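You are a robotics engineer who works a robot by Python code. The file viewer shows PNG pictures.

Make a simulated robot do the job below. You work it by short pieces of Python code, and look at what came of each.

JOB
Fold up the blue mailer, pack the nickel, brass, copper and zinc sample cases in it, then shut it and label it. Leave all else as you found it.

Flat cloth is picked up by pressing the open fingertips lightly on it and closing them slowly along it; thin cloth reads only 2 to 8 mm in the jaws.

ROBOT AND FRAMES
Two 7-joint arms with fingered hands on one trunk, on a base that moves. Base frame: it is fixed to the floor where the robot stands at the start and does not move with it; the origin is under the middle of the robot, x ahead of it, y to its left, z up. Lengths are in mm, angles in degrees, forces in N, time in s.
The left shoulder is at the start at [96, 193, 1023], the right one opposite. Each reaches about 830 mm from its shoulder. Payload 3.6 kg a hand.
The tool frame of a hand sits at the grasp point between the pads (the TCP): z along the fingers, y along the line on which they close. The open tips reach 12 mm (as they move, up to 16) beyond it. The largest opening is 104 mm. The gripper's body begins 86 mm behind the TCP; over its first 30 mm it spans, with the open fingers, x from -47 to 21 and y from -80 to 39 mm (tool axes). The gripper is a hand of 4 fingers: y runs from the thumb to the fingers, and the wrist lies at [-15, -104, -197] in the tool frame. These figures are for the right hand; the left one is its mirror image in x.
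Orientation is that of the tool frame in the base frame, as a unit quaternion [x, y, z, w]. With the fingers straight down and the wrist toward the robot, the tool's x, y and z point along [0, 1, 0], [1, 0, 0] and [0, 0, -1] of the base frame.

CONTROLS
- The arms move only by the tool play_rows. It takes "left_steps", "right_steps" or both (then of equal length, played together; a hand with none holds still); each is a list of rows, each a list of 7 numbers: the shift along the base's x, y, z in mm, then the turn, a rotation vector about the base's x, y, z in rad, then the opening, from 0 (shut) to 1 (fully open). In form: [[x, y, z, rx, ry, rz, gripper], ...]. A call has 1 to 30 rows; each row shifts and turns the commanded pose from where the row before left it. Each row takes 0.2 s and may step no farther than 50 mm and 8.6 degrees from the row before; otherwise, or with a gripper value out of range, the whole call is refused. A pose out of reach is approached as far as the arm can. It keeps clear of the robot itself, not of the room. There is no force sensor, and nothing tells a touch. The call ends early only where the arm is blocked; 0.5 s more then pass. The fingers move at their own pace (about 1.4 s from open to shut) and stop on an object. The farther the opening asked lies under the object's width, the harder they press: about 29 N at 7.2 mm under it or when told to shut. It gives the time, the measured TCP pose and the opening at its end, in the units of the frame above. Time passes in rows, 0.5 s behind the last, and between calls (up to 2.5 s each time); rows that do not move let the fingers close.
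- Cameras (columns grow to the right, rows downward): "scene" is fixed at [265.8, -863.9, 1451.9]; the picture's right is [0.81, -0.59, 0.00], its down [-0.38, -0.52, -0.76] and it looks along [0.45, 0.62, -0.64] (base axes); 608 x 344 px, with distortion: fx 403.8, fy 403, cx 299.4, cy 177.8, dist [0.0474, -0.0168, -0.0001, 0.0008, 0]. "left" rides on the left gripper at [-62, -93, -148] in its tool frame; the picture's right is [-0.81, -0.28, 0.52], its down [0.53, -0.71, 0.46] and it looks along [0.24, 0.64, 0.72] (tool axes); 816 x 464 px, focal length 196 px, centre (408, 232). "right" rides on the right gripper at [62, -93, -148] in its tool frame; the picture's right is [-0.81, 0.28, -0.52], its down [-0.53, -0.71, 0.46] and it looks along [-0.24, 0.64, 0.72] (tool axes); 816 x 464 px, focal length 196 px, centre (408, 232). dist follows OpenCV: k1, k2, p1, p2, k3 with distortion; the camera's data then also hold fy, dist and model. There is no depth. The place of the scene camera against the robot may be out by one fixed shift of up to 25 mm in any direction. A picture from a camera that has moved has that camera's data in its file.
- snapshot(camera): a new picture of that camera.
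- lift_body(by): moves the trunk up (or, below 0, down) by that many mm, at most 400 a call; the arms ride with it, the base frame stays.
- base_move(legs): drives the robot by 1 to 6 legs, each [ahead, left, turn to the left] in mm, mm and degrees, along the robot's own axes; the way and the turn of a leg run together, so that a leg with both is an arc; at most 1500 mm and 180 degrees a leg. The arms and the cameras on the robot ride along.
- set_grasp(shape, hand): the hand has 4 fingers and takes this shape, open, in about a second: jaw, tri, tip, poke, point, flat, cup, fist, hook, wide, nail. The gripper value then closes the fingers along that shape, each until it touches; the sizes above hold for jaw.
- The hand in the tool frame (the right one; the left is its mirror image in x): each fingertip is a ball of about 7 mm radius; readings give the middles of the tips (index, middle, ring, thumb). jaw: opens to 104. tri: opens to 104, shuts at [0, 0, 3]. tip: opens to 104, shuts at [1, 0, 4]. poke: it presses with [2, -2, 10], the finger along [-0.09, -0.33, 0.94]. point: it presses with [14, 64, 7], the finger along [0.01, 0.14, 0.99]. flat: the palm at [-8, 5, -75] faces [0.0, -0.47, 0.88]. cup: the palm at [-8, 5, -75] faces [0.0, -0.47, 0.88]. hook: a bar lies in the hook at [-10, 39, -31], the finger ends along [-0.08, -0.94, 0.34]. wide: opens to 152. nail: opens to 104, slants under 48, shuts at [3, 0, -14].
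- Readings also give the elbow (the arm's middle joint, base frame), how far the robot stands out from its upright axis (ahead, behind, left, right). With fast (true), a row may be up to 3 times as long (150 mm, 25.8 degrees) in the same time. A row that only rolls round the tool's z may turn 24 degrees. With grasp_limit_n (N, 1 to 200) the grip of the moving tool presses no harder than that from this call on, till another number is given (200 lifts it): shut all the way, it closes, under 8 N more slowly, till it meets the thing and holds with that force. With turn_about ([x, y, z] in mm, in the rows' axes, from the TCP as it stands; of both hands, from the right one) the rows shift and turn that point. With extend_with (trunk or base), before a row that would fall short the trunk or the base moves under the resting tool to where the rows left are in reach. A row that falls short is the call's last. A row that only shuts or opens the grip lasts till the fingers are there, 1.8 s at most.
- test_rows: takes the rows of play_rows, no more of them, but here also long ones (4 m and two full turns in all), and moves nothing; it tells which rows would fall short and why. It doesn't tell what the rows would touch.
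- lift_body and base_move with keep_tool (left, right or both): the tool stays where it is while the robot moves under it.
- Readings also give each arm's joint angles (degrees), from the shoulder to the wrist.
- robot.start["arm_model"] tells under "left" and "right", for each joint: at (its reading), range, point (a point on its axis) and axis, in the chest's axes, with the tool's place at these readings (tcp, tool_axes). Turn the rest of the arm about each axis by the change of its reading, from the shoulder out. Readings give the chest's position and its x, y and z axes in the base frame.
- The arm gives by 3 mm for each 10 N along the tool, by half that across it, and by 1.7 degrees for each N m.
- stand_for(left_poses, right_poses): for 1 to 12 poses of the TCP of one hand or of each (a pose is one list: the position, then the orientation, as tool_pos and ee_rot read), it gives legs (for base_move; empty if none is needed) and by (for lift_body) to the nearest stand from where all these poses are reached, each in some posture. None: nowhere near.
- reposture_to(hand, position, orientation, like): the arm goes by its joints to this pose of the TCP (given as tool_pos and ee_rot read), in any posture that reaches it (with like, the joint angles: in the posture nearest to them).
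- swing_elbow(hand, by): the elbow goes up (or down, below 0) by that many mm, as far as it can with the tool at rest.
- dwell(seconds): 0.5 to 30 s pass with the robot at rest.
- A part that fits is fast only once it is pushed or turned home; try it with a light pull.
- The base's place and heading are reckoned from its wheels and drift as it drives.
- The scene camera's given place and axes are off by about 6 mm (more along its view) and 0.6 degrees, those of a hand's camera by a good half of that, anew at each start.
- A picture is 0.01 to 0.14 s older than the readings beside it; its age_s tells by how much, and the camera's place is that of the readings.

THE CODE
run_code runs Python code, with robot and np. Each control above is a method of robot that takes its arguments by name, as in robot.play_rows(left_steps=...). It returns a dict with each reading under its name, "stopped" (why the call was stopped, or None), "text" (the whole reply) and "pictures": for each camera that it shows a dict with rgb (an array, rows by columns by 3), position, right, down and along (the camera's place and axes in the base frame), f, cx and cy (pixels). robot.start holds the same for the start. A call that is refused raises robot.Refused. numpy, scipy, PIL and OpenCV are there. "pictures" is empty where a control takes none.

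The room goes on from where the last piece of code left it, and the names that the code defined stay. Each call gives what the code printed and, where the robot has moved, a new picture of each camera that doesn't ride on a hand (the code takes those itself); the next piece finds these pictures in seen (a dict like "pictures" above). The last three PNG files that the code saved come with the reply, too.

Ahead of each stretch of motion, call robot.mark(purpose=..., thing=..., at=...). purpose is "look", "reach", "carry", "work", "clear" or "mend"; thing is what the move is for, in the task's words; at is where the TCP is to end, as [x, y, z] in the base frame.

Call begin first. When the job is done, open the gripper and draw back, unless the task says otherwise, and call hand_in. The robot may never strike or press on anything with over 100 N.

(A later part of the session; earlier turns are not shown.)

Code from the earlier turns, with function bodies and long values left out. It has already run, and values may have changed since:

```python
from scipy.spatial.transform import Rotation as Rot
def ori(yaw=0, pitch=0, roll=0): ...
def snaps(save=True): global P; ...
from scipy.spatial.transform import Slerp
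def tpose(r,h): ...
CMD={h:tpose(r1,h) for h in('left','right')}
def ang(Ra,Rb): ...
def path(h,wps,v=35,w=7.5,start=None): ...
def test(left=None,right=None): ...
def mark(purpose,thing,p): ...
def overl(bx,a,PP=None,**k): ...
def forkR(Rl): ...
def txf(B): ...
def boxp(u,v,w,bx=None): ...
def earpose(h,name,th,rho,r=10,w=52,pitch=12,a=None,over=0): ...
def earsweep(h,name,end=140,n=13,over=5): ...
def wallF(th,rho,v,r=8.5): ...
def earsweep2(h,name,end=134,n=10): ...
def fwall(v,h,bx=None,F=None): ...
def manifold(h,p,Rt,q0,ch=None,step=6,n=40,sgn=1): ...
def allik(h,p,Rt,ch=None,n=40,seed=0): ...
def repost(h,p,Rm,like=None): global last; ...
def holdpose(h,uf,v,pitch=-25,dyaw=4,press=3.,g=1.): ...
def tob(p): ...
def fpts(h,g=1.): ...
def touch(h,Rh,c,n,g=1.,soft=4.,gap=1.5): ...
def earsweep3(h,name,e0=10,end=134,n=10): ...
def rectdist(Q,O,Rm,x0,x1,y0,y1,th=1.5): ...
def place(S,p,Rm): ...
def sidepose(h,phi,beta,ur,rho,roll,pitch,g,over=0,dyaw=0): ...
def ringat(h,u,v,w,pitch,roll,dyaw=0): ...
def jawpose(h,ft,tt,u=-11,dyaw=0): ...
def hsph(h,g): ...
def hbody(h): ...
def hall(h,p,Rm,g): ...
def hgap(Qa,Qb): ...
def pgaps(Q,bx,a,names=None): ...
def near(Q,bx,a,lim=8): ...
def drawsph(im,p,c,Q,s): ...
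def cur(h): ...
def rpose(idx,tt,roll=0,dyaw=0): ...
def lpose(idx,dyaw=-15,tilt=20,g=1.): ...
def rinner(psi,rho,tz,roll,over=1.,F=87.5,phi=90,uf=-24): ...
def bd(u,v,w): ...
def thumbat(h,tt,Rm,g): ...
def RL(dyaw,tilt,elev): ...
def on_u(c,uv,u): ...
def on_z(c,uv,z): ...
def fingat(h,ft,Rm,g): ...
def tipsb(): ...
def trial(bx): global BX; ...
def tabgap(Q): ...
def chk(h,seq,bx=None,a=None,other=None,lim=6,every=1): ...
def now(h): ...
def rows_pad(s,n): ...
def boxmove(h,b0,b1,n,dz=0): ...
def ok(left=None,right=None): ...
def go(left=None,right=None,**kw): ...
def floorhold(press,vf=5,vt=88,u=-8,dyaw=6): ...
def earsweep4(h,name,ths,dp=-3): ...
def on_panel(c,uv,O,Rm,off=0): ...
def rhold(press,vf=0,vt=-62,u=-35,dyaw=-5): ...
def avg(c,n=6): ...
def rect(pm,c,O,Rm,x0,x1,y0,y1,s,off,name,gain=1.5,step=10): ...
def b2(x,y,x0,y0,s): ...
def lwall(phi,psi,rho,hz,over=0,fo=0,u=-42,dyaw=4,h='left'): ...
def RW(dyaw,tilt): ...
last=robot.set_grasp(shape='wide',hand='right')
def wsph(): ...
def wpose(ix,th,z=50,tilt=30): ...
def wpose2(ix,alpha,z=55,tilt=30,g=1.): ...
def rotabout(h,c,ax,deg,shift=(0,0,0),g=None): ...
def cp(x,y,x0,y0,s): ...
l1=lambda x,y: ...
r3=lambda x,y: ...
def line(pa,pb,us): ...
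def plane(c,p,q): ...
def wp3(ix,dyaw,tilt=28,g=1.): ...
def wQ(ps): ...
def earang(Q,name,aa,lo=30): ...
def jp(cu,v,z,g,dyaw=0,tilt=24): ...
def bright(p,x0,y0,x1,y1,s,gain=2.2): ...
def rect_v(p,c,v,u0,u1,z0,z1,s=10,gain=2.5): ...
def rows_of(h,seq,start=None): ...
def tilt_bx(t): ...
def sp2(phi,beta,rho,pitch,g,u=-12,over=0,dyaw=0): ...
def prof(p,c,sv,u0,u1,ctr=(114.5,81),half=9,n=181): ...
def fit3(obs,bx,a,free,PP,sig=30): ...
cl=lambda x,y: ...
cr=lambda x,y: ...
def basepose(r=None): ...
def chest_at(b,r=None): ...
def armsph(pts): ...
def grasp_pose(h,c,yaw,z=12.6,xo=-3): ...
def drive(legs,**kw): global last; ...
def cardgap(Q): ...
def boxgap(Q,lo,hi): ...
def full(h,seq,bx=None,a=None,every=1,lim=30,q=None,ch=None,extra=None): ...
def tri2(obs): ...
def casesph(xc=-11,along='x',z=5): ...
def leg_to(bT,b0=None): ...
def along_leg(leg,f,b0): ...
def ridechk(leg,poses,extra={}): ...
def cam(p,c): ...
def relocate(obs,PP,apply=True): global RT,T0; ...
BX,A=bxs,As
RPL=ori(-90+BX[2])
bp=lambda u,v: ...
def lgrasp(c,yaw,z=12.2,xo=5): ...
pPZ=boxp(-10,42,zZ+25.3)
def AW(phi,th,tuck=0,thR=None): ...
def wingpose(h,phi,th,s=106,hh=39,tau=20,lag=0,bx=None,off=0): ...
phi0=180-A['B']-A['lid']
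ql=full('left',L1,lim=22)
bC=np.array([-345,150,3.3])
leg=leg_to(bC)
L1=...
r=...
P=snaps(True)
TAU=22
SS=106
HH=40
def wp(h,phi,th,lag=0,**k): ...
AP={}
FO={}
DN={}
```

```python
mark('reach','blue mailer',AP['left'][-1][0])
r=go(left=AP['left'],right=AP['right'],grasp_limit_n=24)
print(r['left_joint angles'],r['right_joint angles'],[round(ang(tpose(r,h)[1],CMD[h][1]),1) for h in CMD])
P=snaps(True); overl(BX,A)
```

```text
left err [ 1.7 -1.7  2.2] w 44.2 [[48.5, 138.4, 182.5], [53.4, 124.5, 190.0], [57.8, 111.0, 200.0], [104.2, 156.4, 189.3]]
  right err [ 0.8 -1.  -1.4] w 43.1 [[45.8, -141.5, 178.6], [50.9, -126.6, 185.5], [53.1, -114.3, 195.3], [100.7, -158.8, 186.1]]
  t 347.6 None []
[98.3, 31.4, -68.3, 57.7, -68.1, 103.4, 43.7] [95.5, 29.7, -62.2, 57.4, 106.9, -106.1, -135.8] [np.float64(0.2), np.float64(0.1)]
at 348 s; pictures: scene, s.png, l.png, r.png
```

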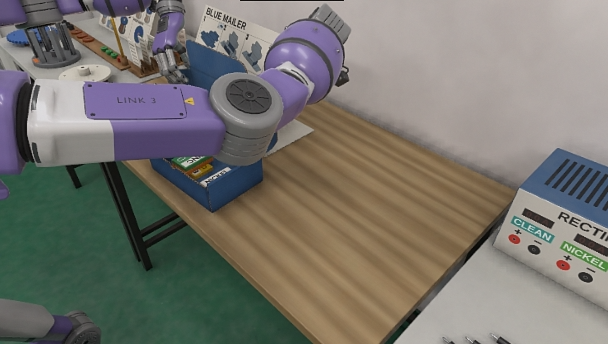

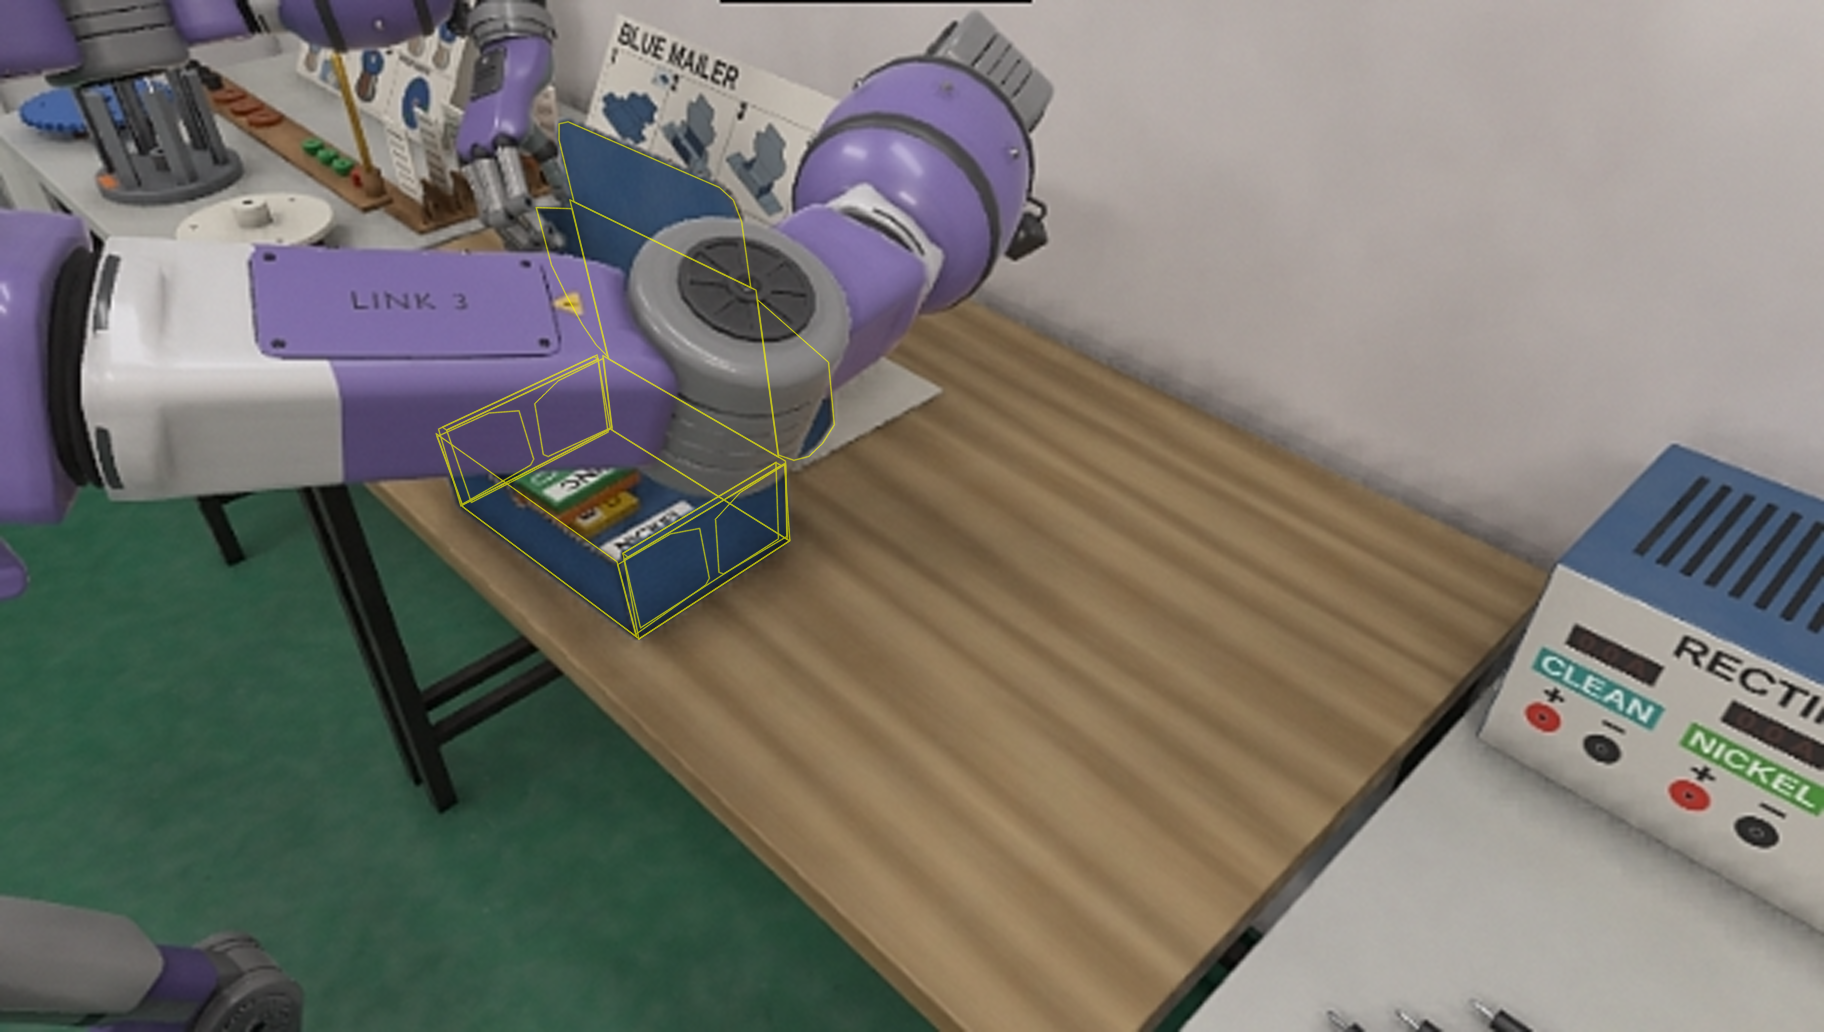

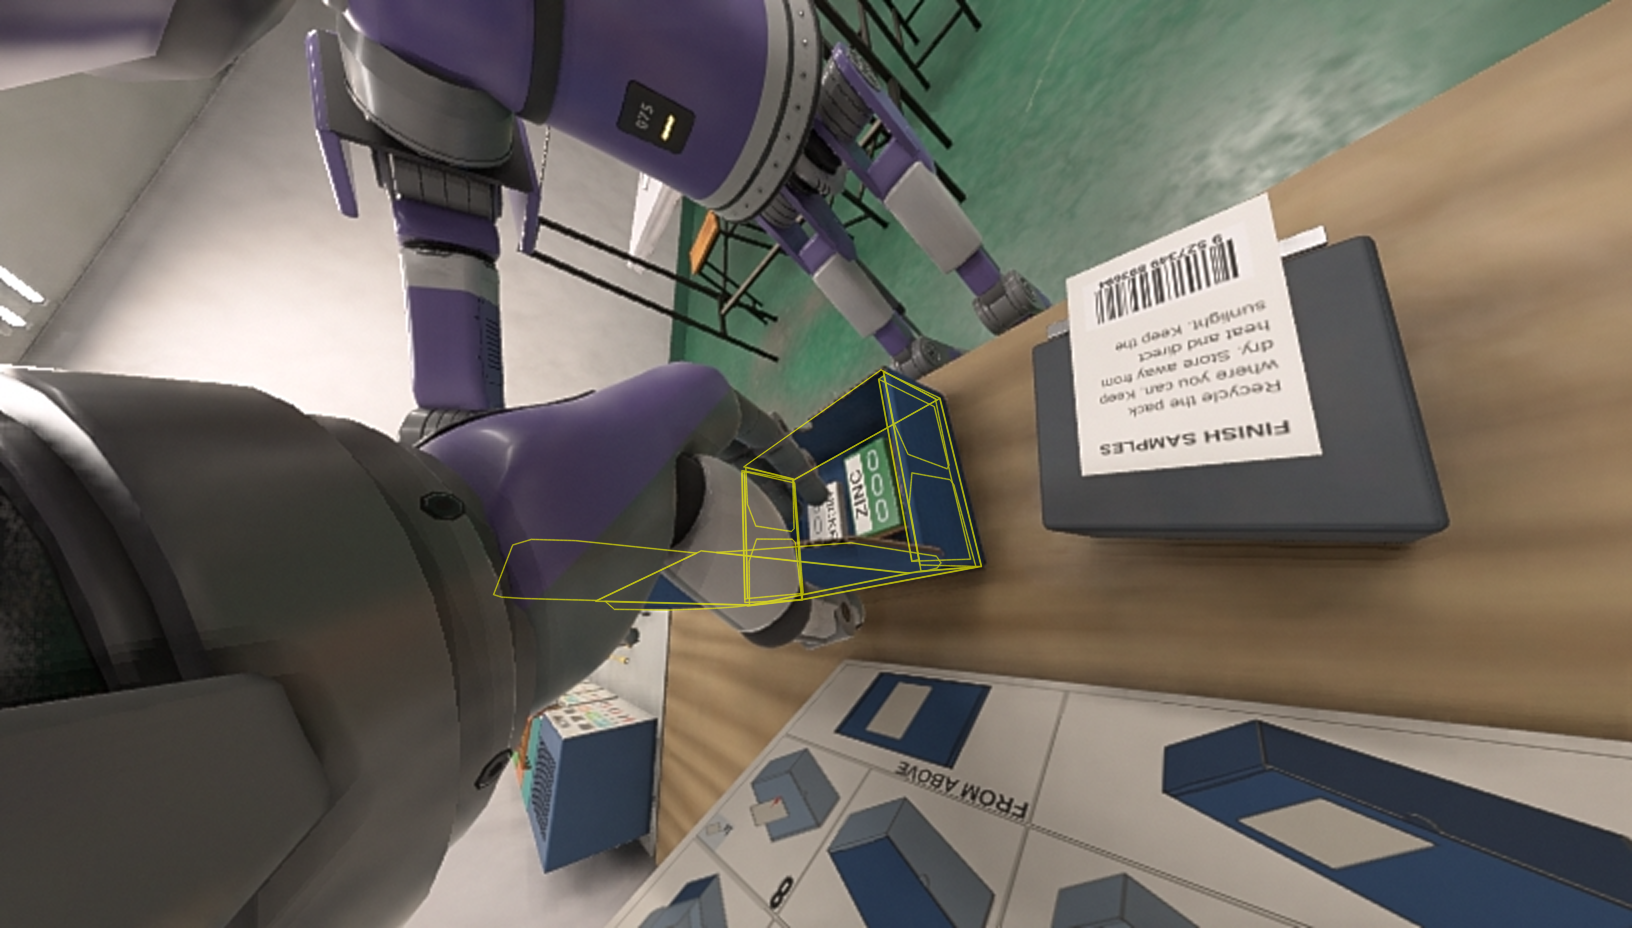

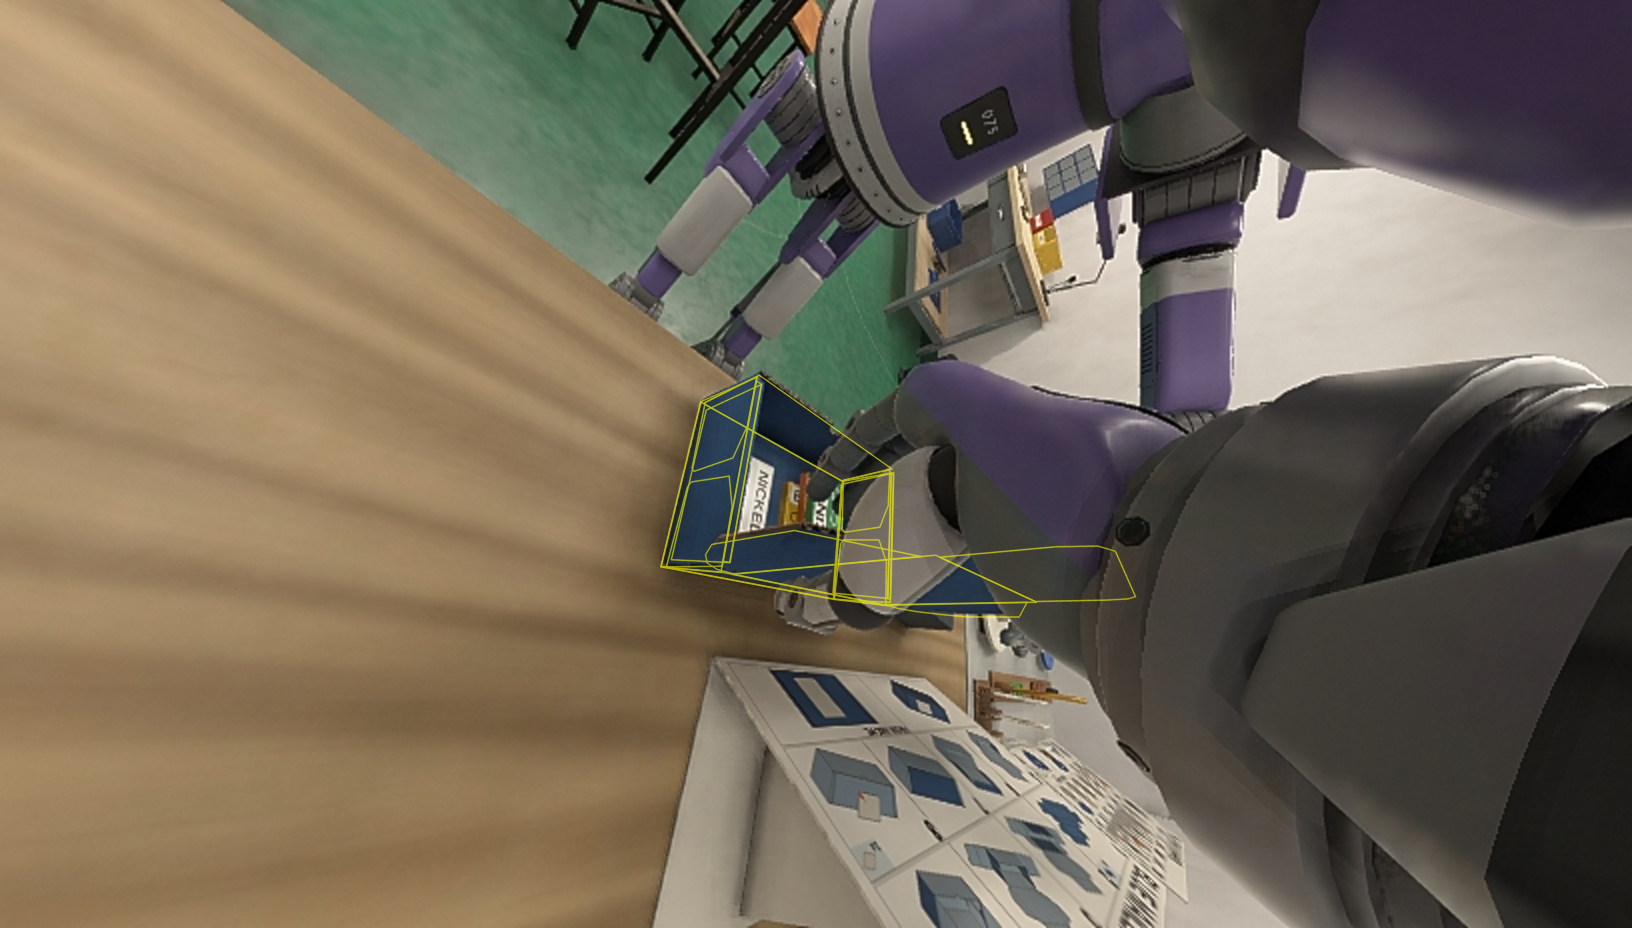

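```python
PL18=avg('left',8); PR18=avg('right',5)
mark('work','blue mailer',FO['left'][-1][0])
r=go(left=[(*CMD['left'],0.0)],right=[(*CMD['right'],0.0)],grasp_limit_n=24)
P=snaps(True); overl(BX,AW(phi0,10))
```

```text
left err [ 1.8 -1.6  2.1] w 1.8 [[72.9, 149.6, 185.3], [75.0, 133.2, 191.0], [74.3, 117.8, 200.8], [85.9, 148.8, 188.6]]
  right err [ 0.7 -0.8 -1.5] w 0.0 [[70.3, -152.9, 180.3], [71.0, -135.0, 187.4], [72.3, -120.6, 196.7], [83.5, -152.2, 184.4]]
  t 349.5 None []
at 350 s; pictures: scene, s.png, l.png, r.png
```

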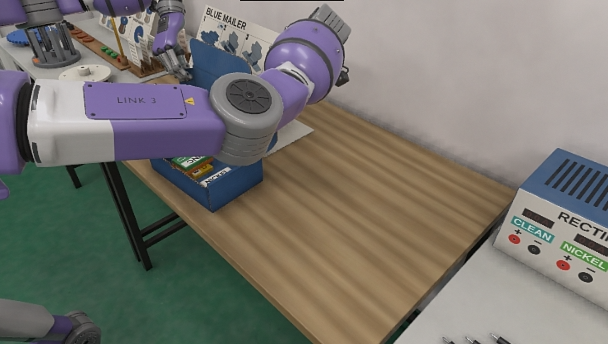

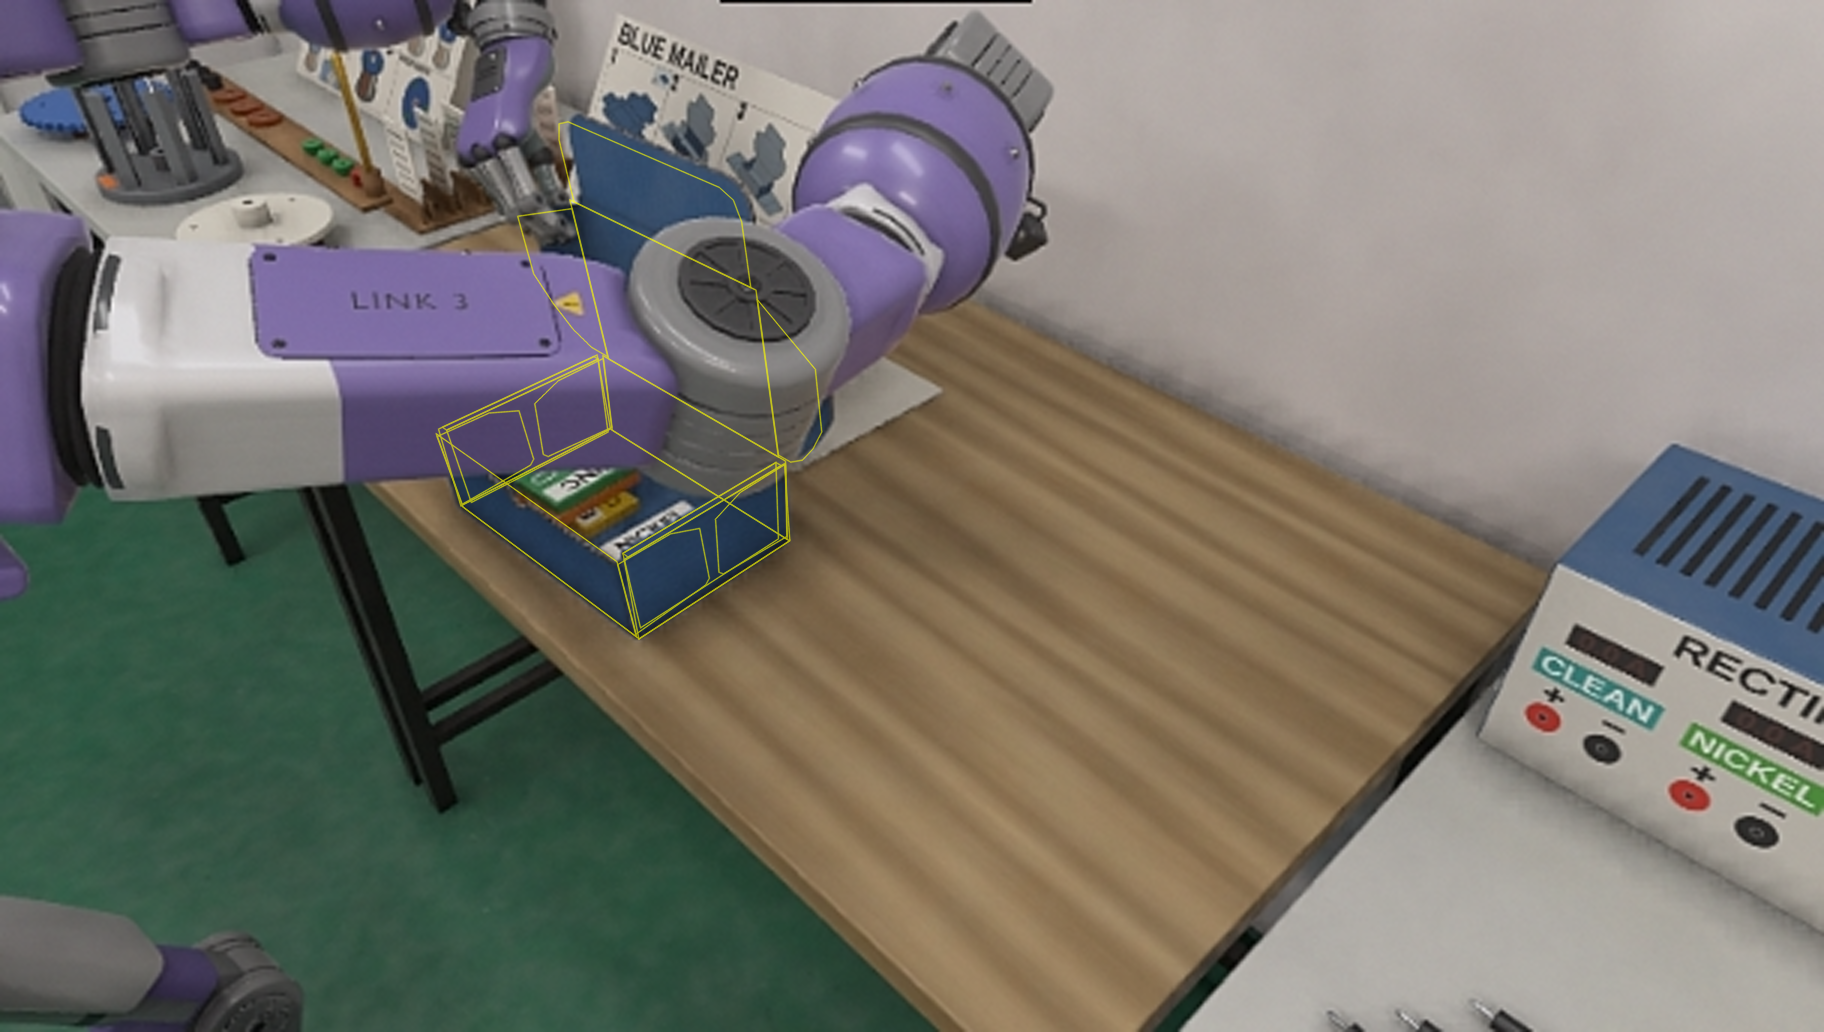

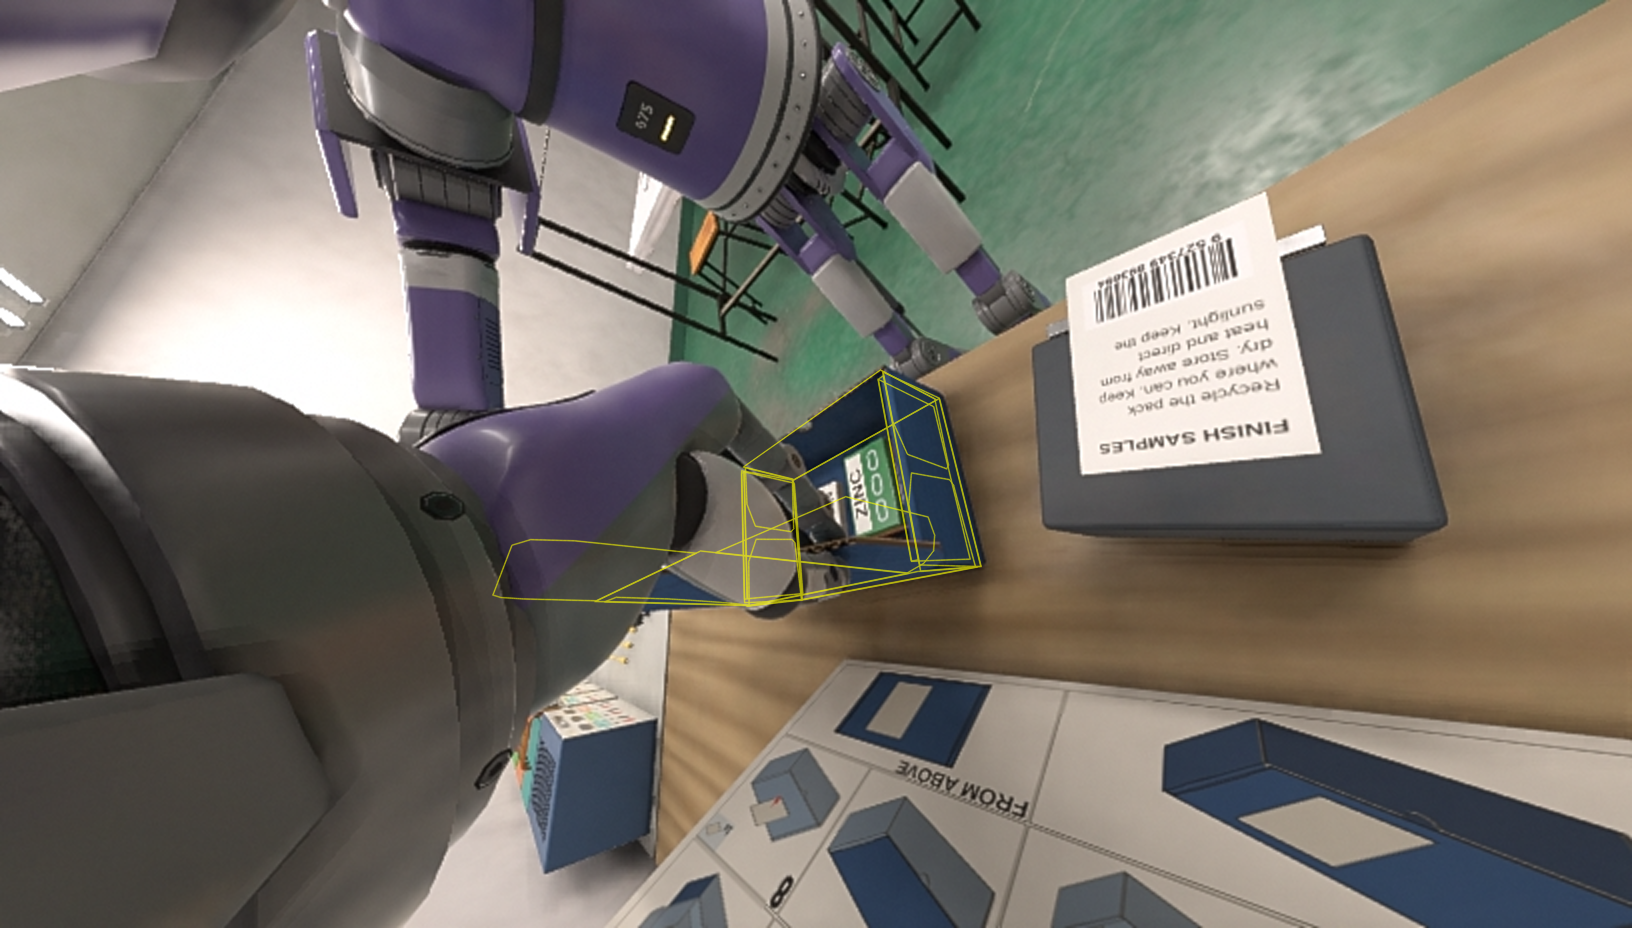

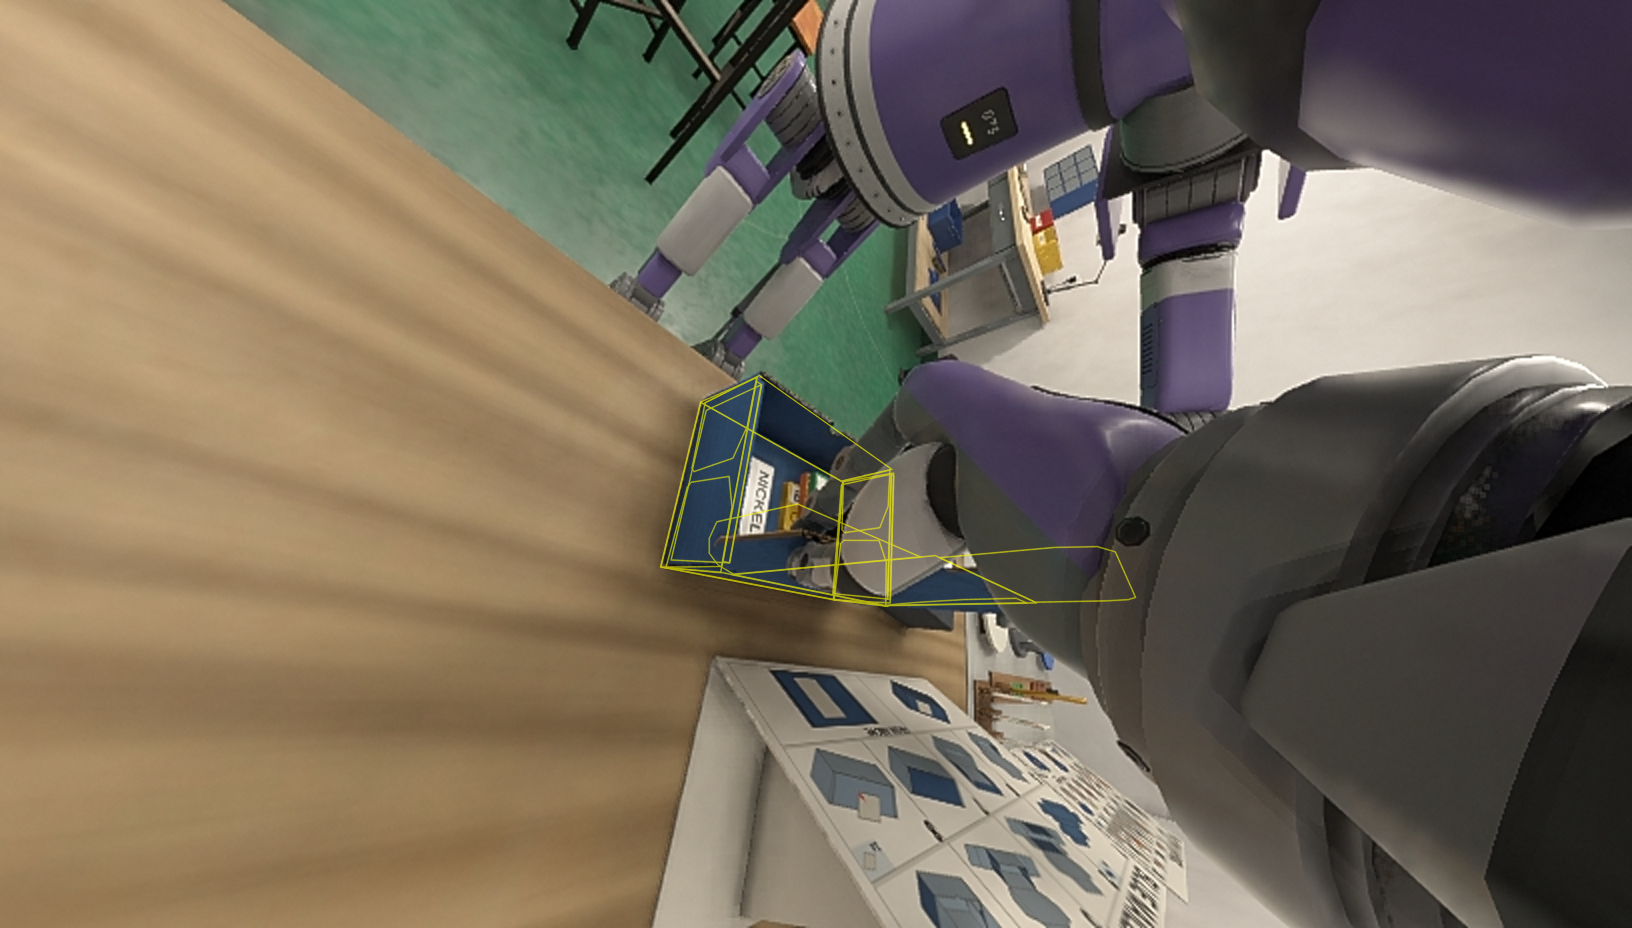

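```python
ths=np.linspace(2,99,13)[1:]
for h,sv in(('left',1),('right',-1)):
    FO[h]=[]
    for th in ths:
        p,Rt=wp(h,phi0+1,th,lag=np.interp(th,[2,60,85],[20,8,0])); FO[h].append((p-bd(0,sv*np.interp(th,[2,12,35,70],[0,2.5,2,0]),0),Rt,0.0))
mark('work','blue mailer',FO['left'][-1][0])
r=go(left=FO['left'][:6],right=FO['right'][:6]); print(ths[5])
print(r['left_joint angles'],r['right_joint angles'],[round(ang(tpose(r,h)[1],CMD[h][1]),1) for h in CMD])
P=snaps(True); overl(BX,AW(phi0+1,ths[5]))
```

```text
left err [-0.1 -1.3  1.5] w 0.1 [[38.8, 130.5, 183.3], [49.4, 120.0, 190.3], [61.2, 109.4, 200.2], [48.7, 138.0, 186.8]]
  right err [ 0.6  0.2 -1.2] w 0.0 [[41.2, -131.8, 179.8], [52.4, -121.3, 187.3], [61.6, -112.0, 197.0], [50.6, -138.8, 183.0]]
  t 351.4 None []
50.5
[88.8, 49.9, -64.5, 93.6, -71.4, 70.7, 88.0] [83.9, 47.0, -57.1, 92.7, 104.5, -75.0, -91.4] [np.float64(0.3), np.float64(0.2)]
at 351 s; pictures: scene, s.png, l.png, r.png
```

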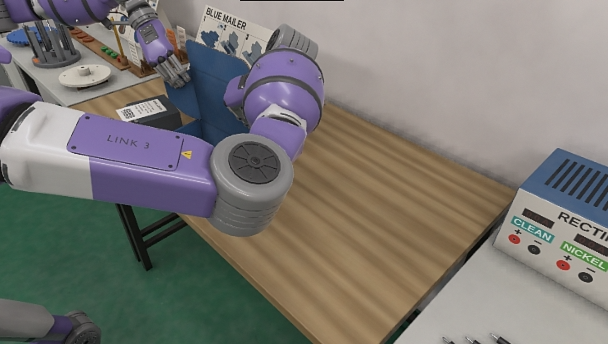

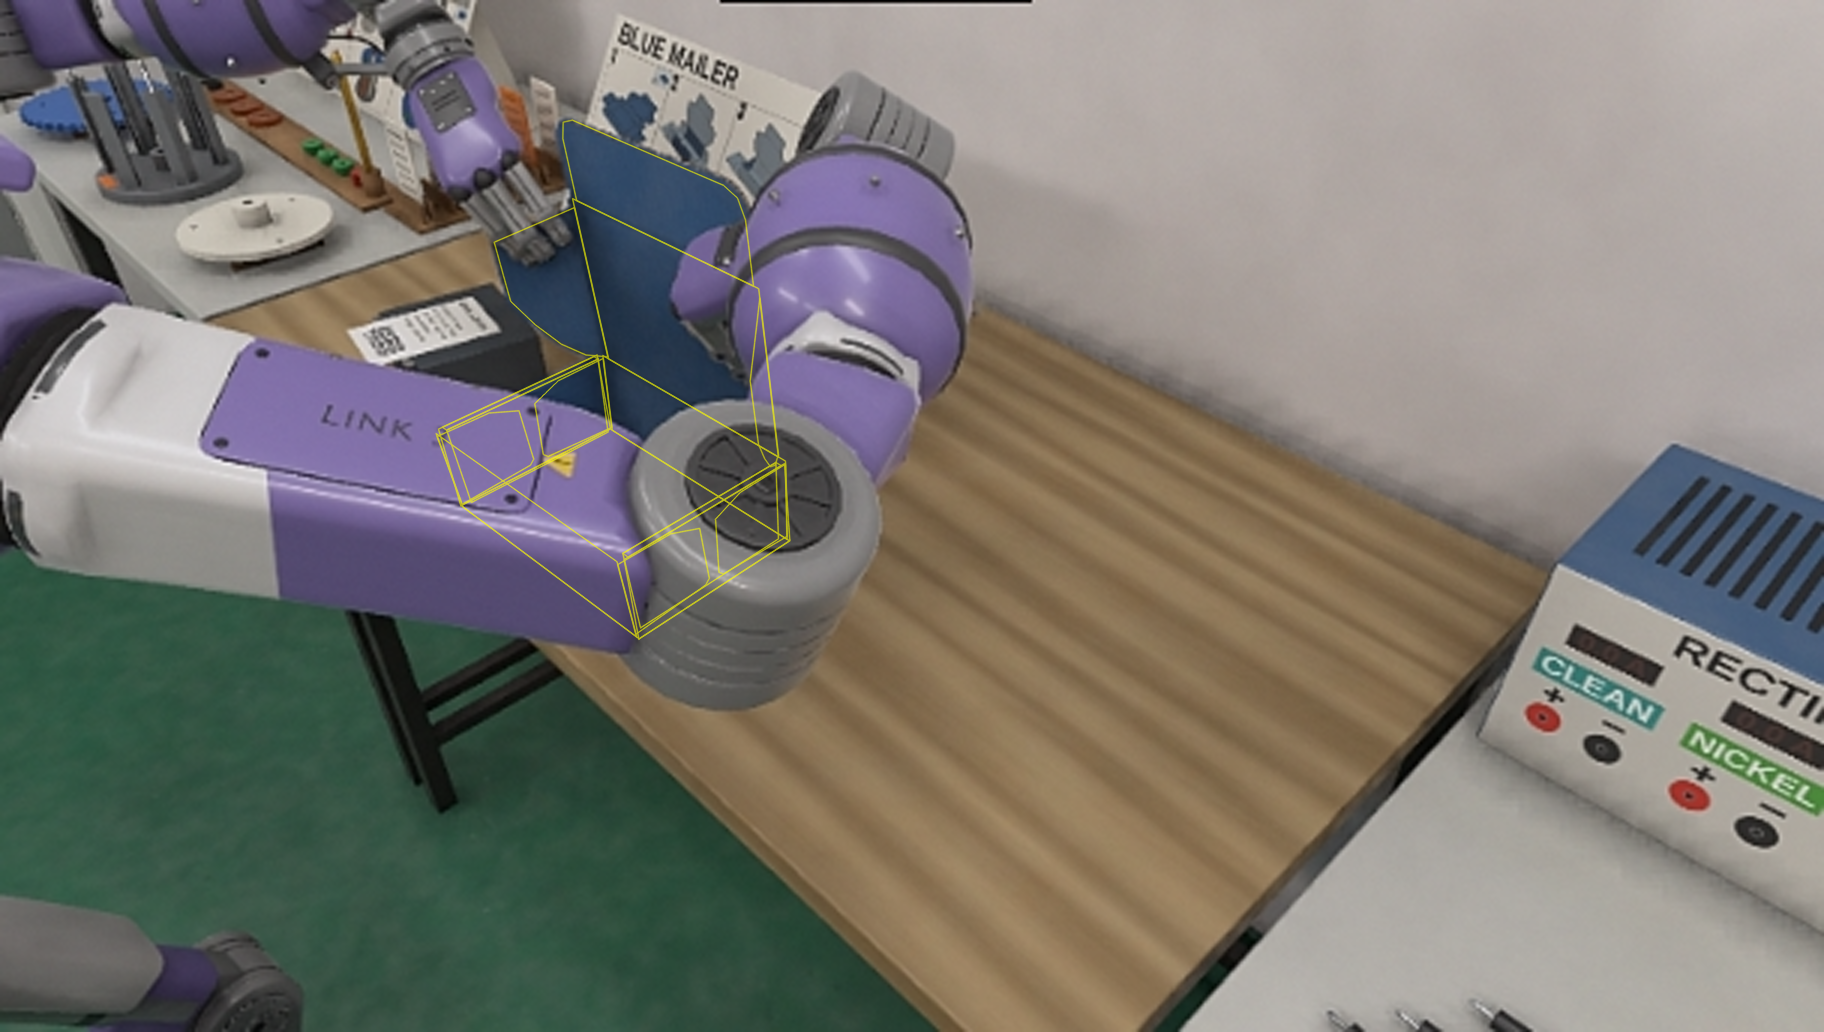

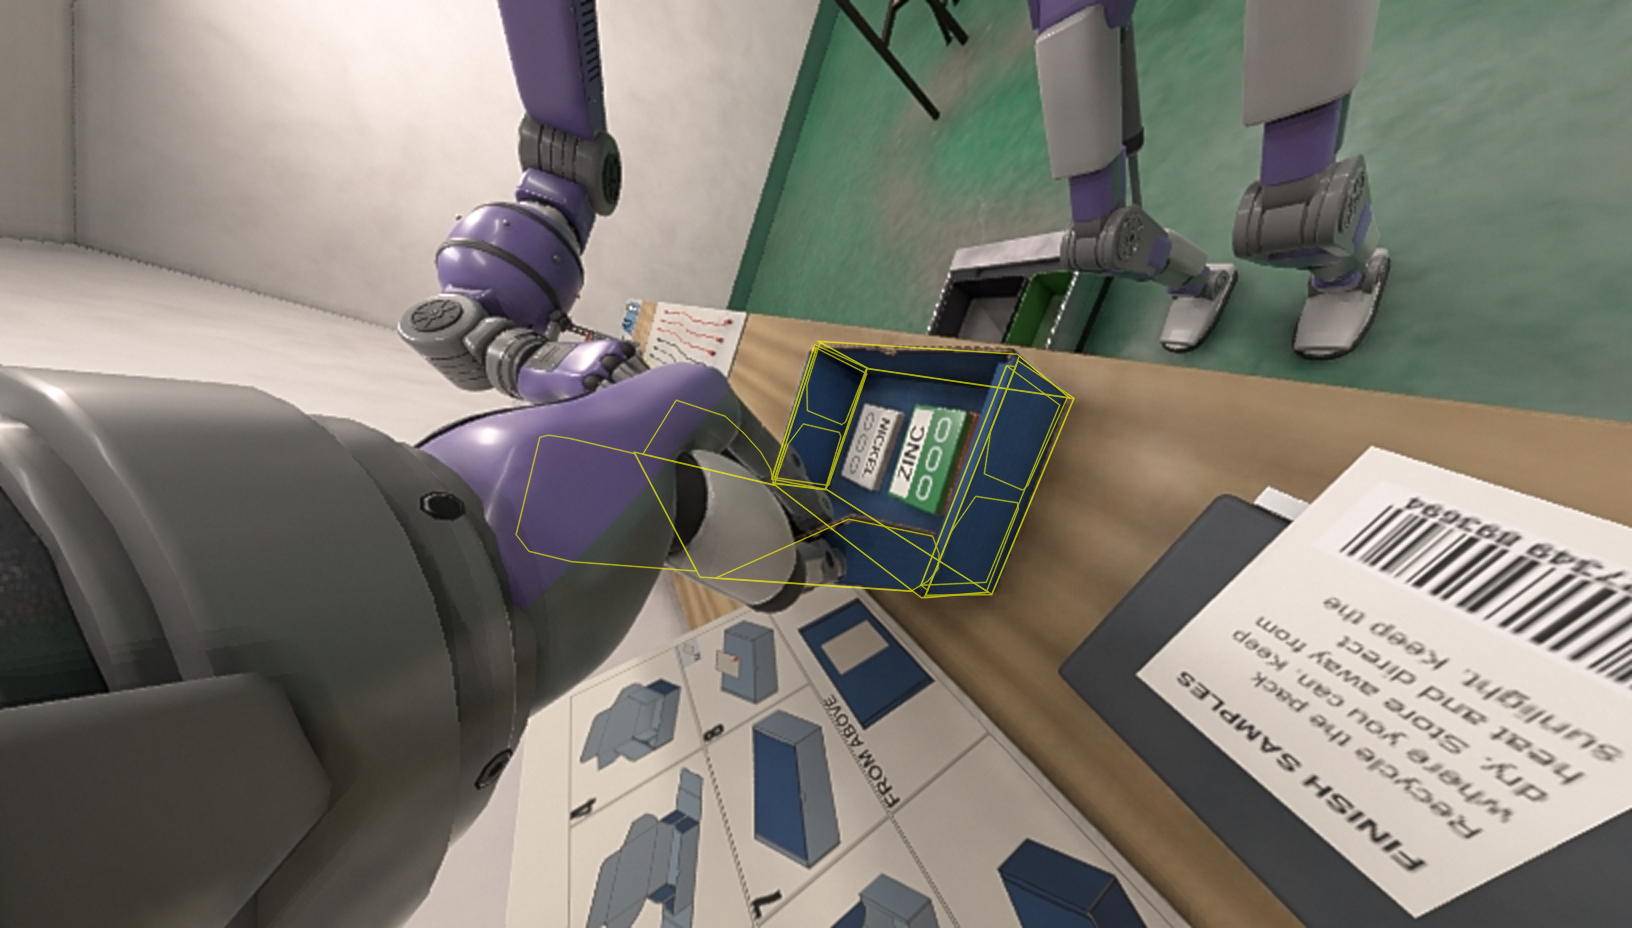

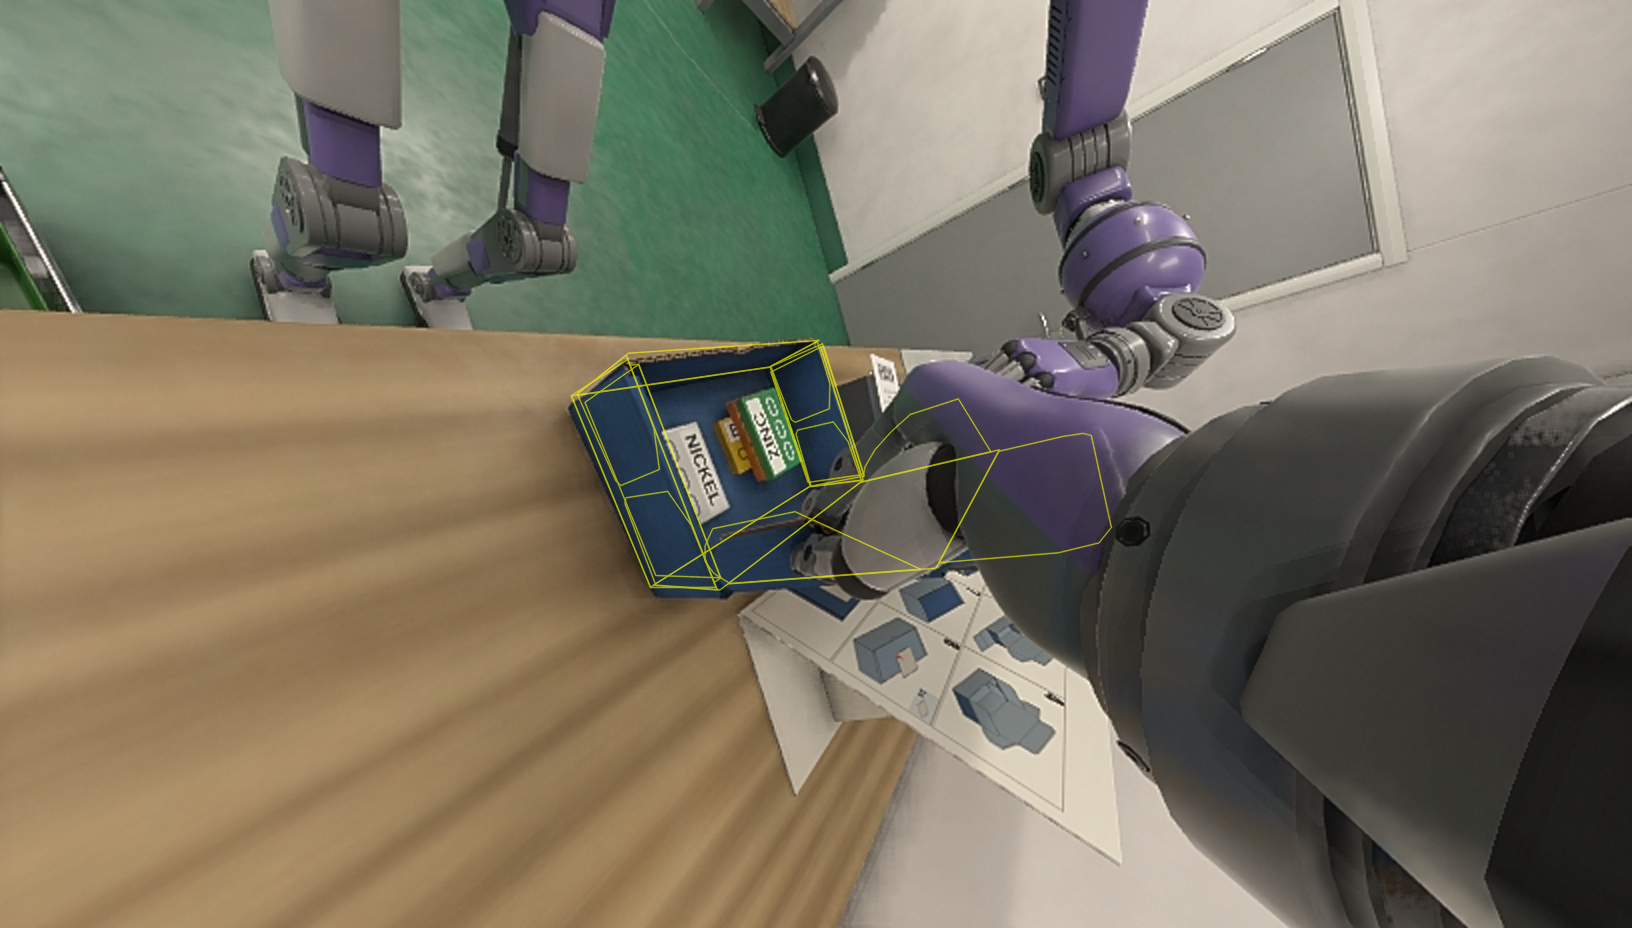

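```python
r=go(left=FO['left'][6:],right=FO['right'][6:])
print(r['left_joint angles'],r['right_joint angles'],[round(ang(tpose(r,h)[1],CMD[h][1]),1) for h in CMD])
P=snaps(True); overl(BX,AW(phi0+1,99))
```

```text
left err [-1.  -0.1  1.4] w 0.1 [[29.4, 98.3, 182.2], [46.0, 97.5, 189.9], [59.0, 97.6, 200.4], [33.1, 108.5, 185.4]]
  right err [ 0.5  1.2 -2.1] w 0.0 [[32.7, -96.4, 178.3], [47.3, -96.6, 186.2], [59.6, -97.2, 196.4], [34.6, -108.6, 181.3]]
  t 353.1 None []
[87.1, 53.8, -68.7, 116.3, -109.1, 52.9, 151.8] [81.1, 51.1, -61.6, 115.5, 69.0, -56.5, -30.4] [np.float64(0.3), np.float64(0.5)]
at 353 s; pictures: scene, s.png, l.png, r.png
```

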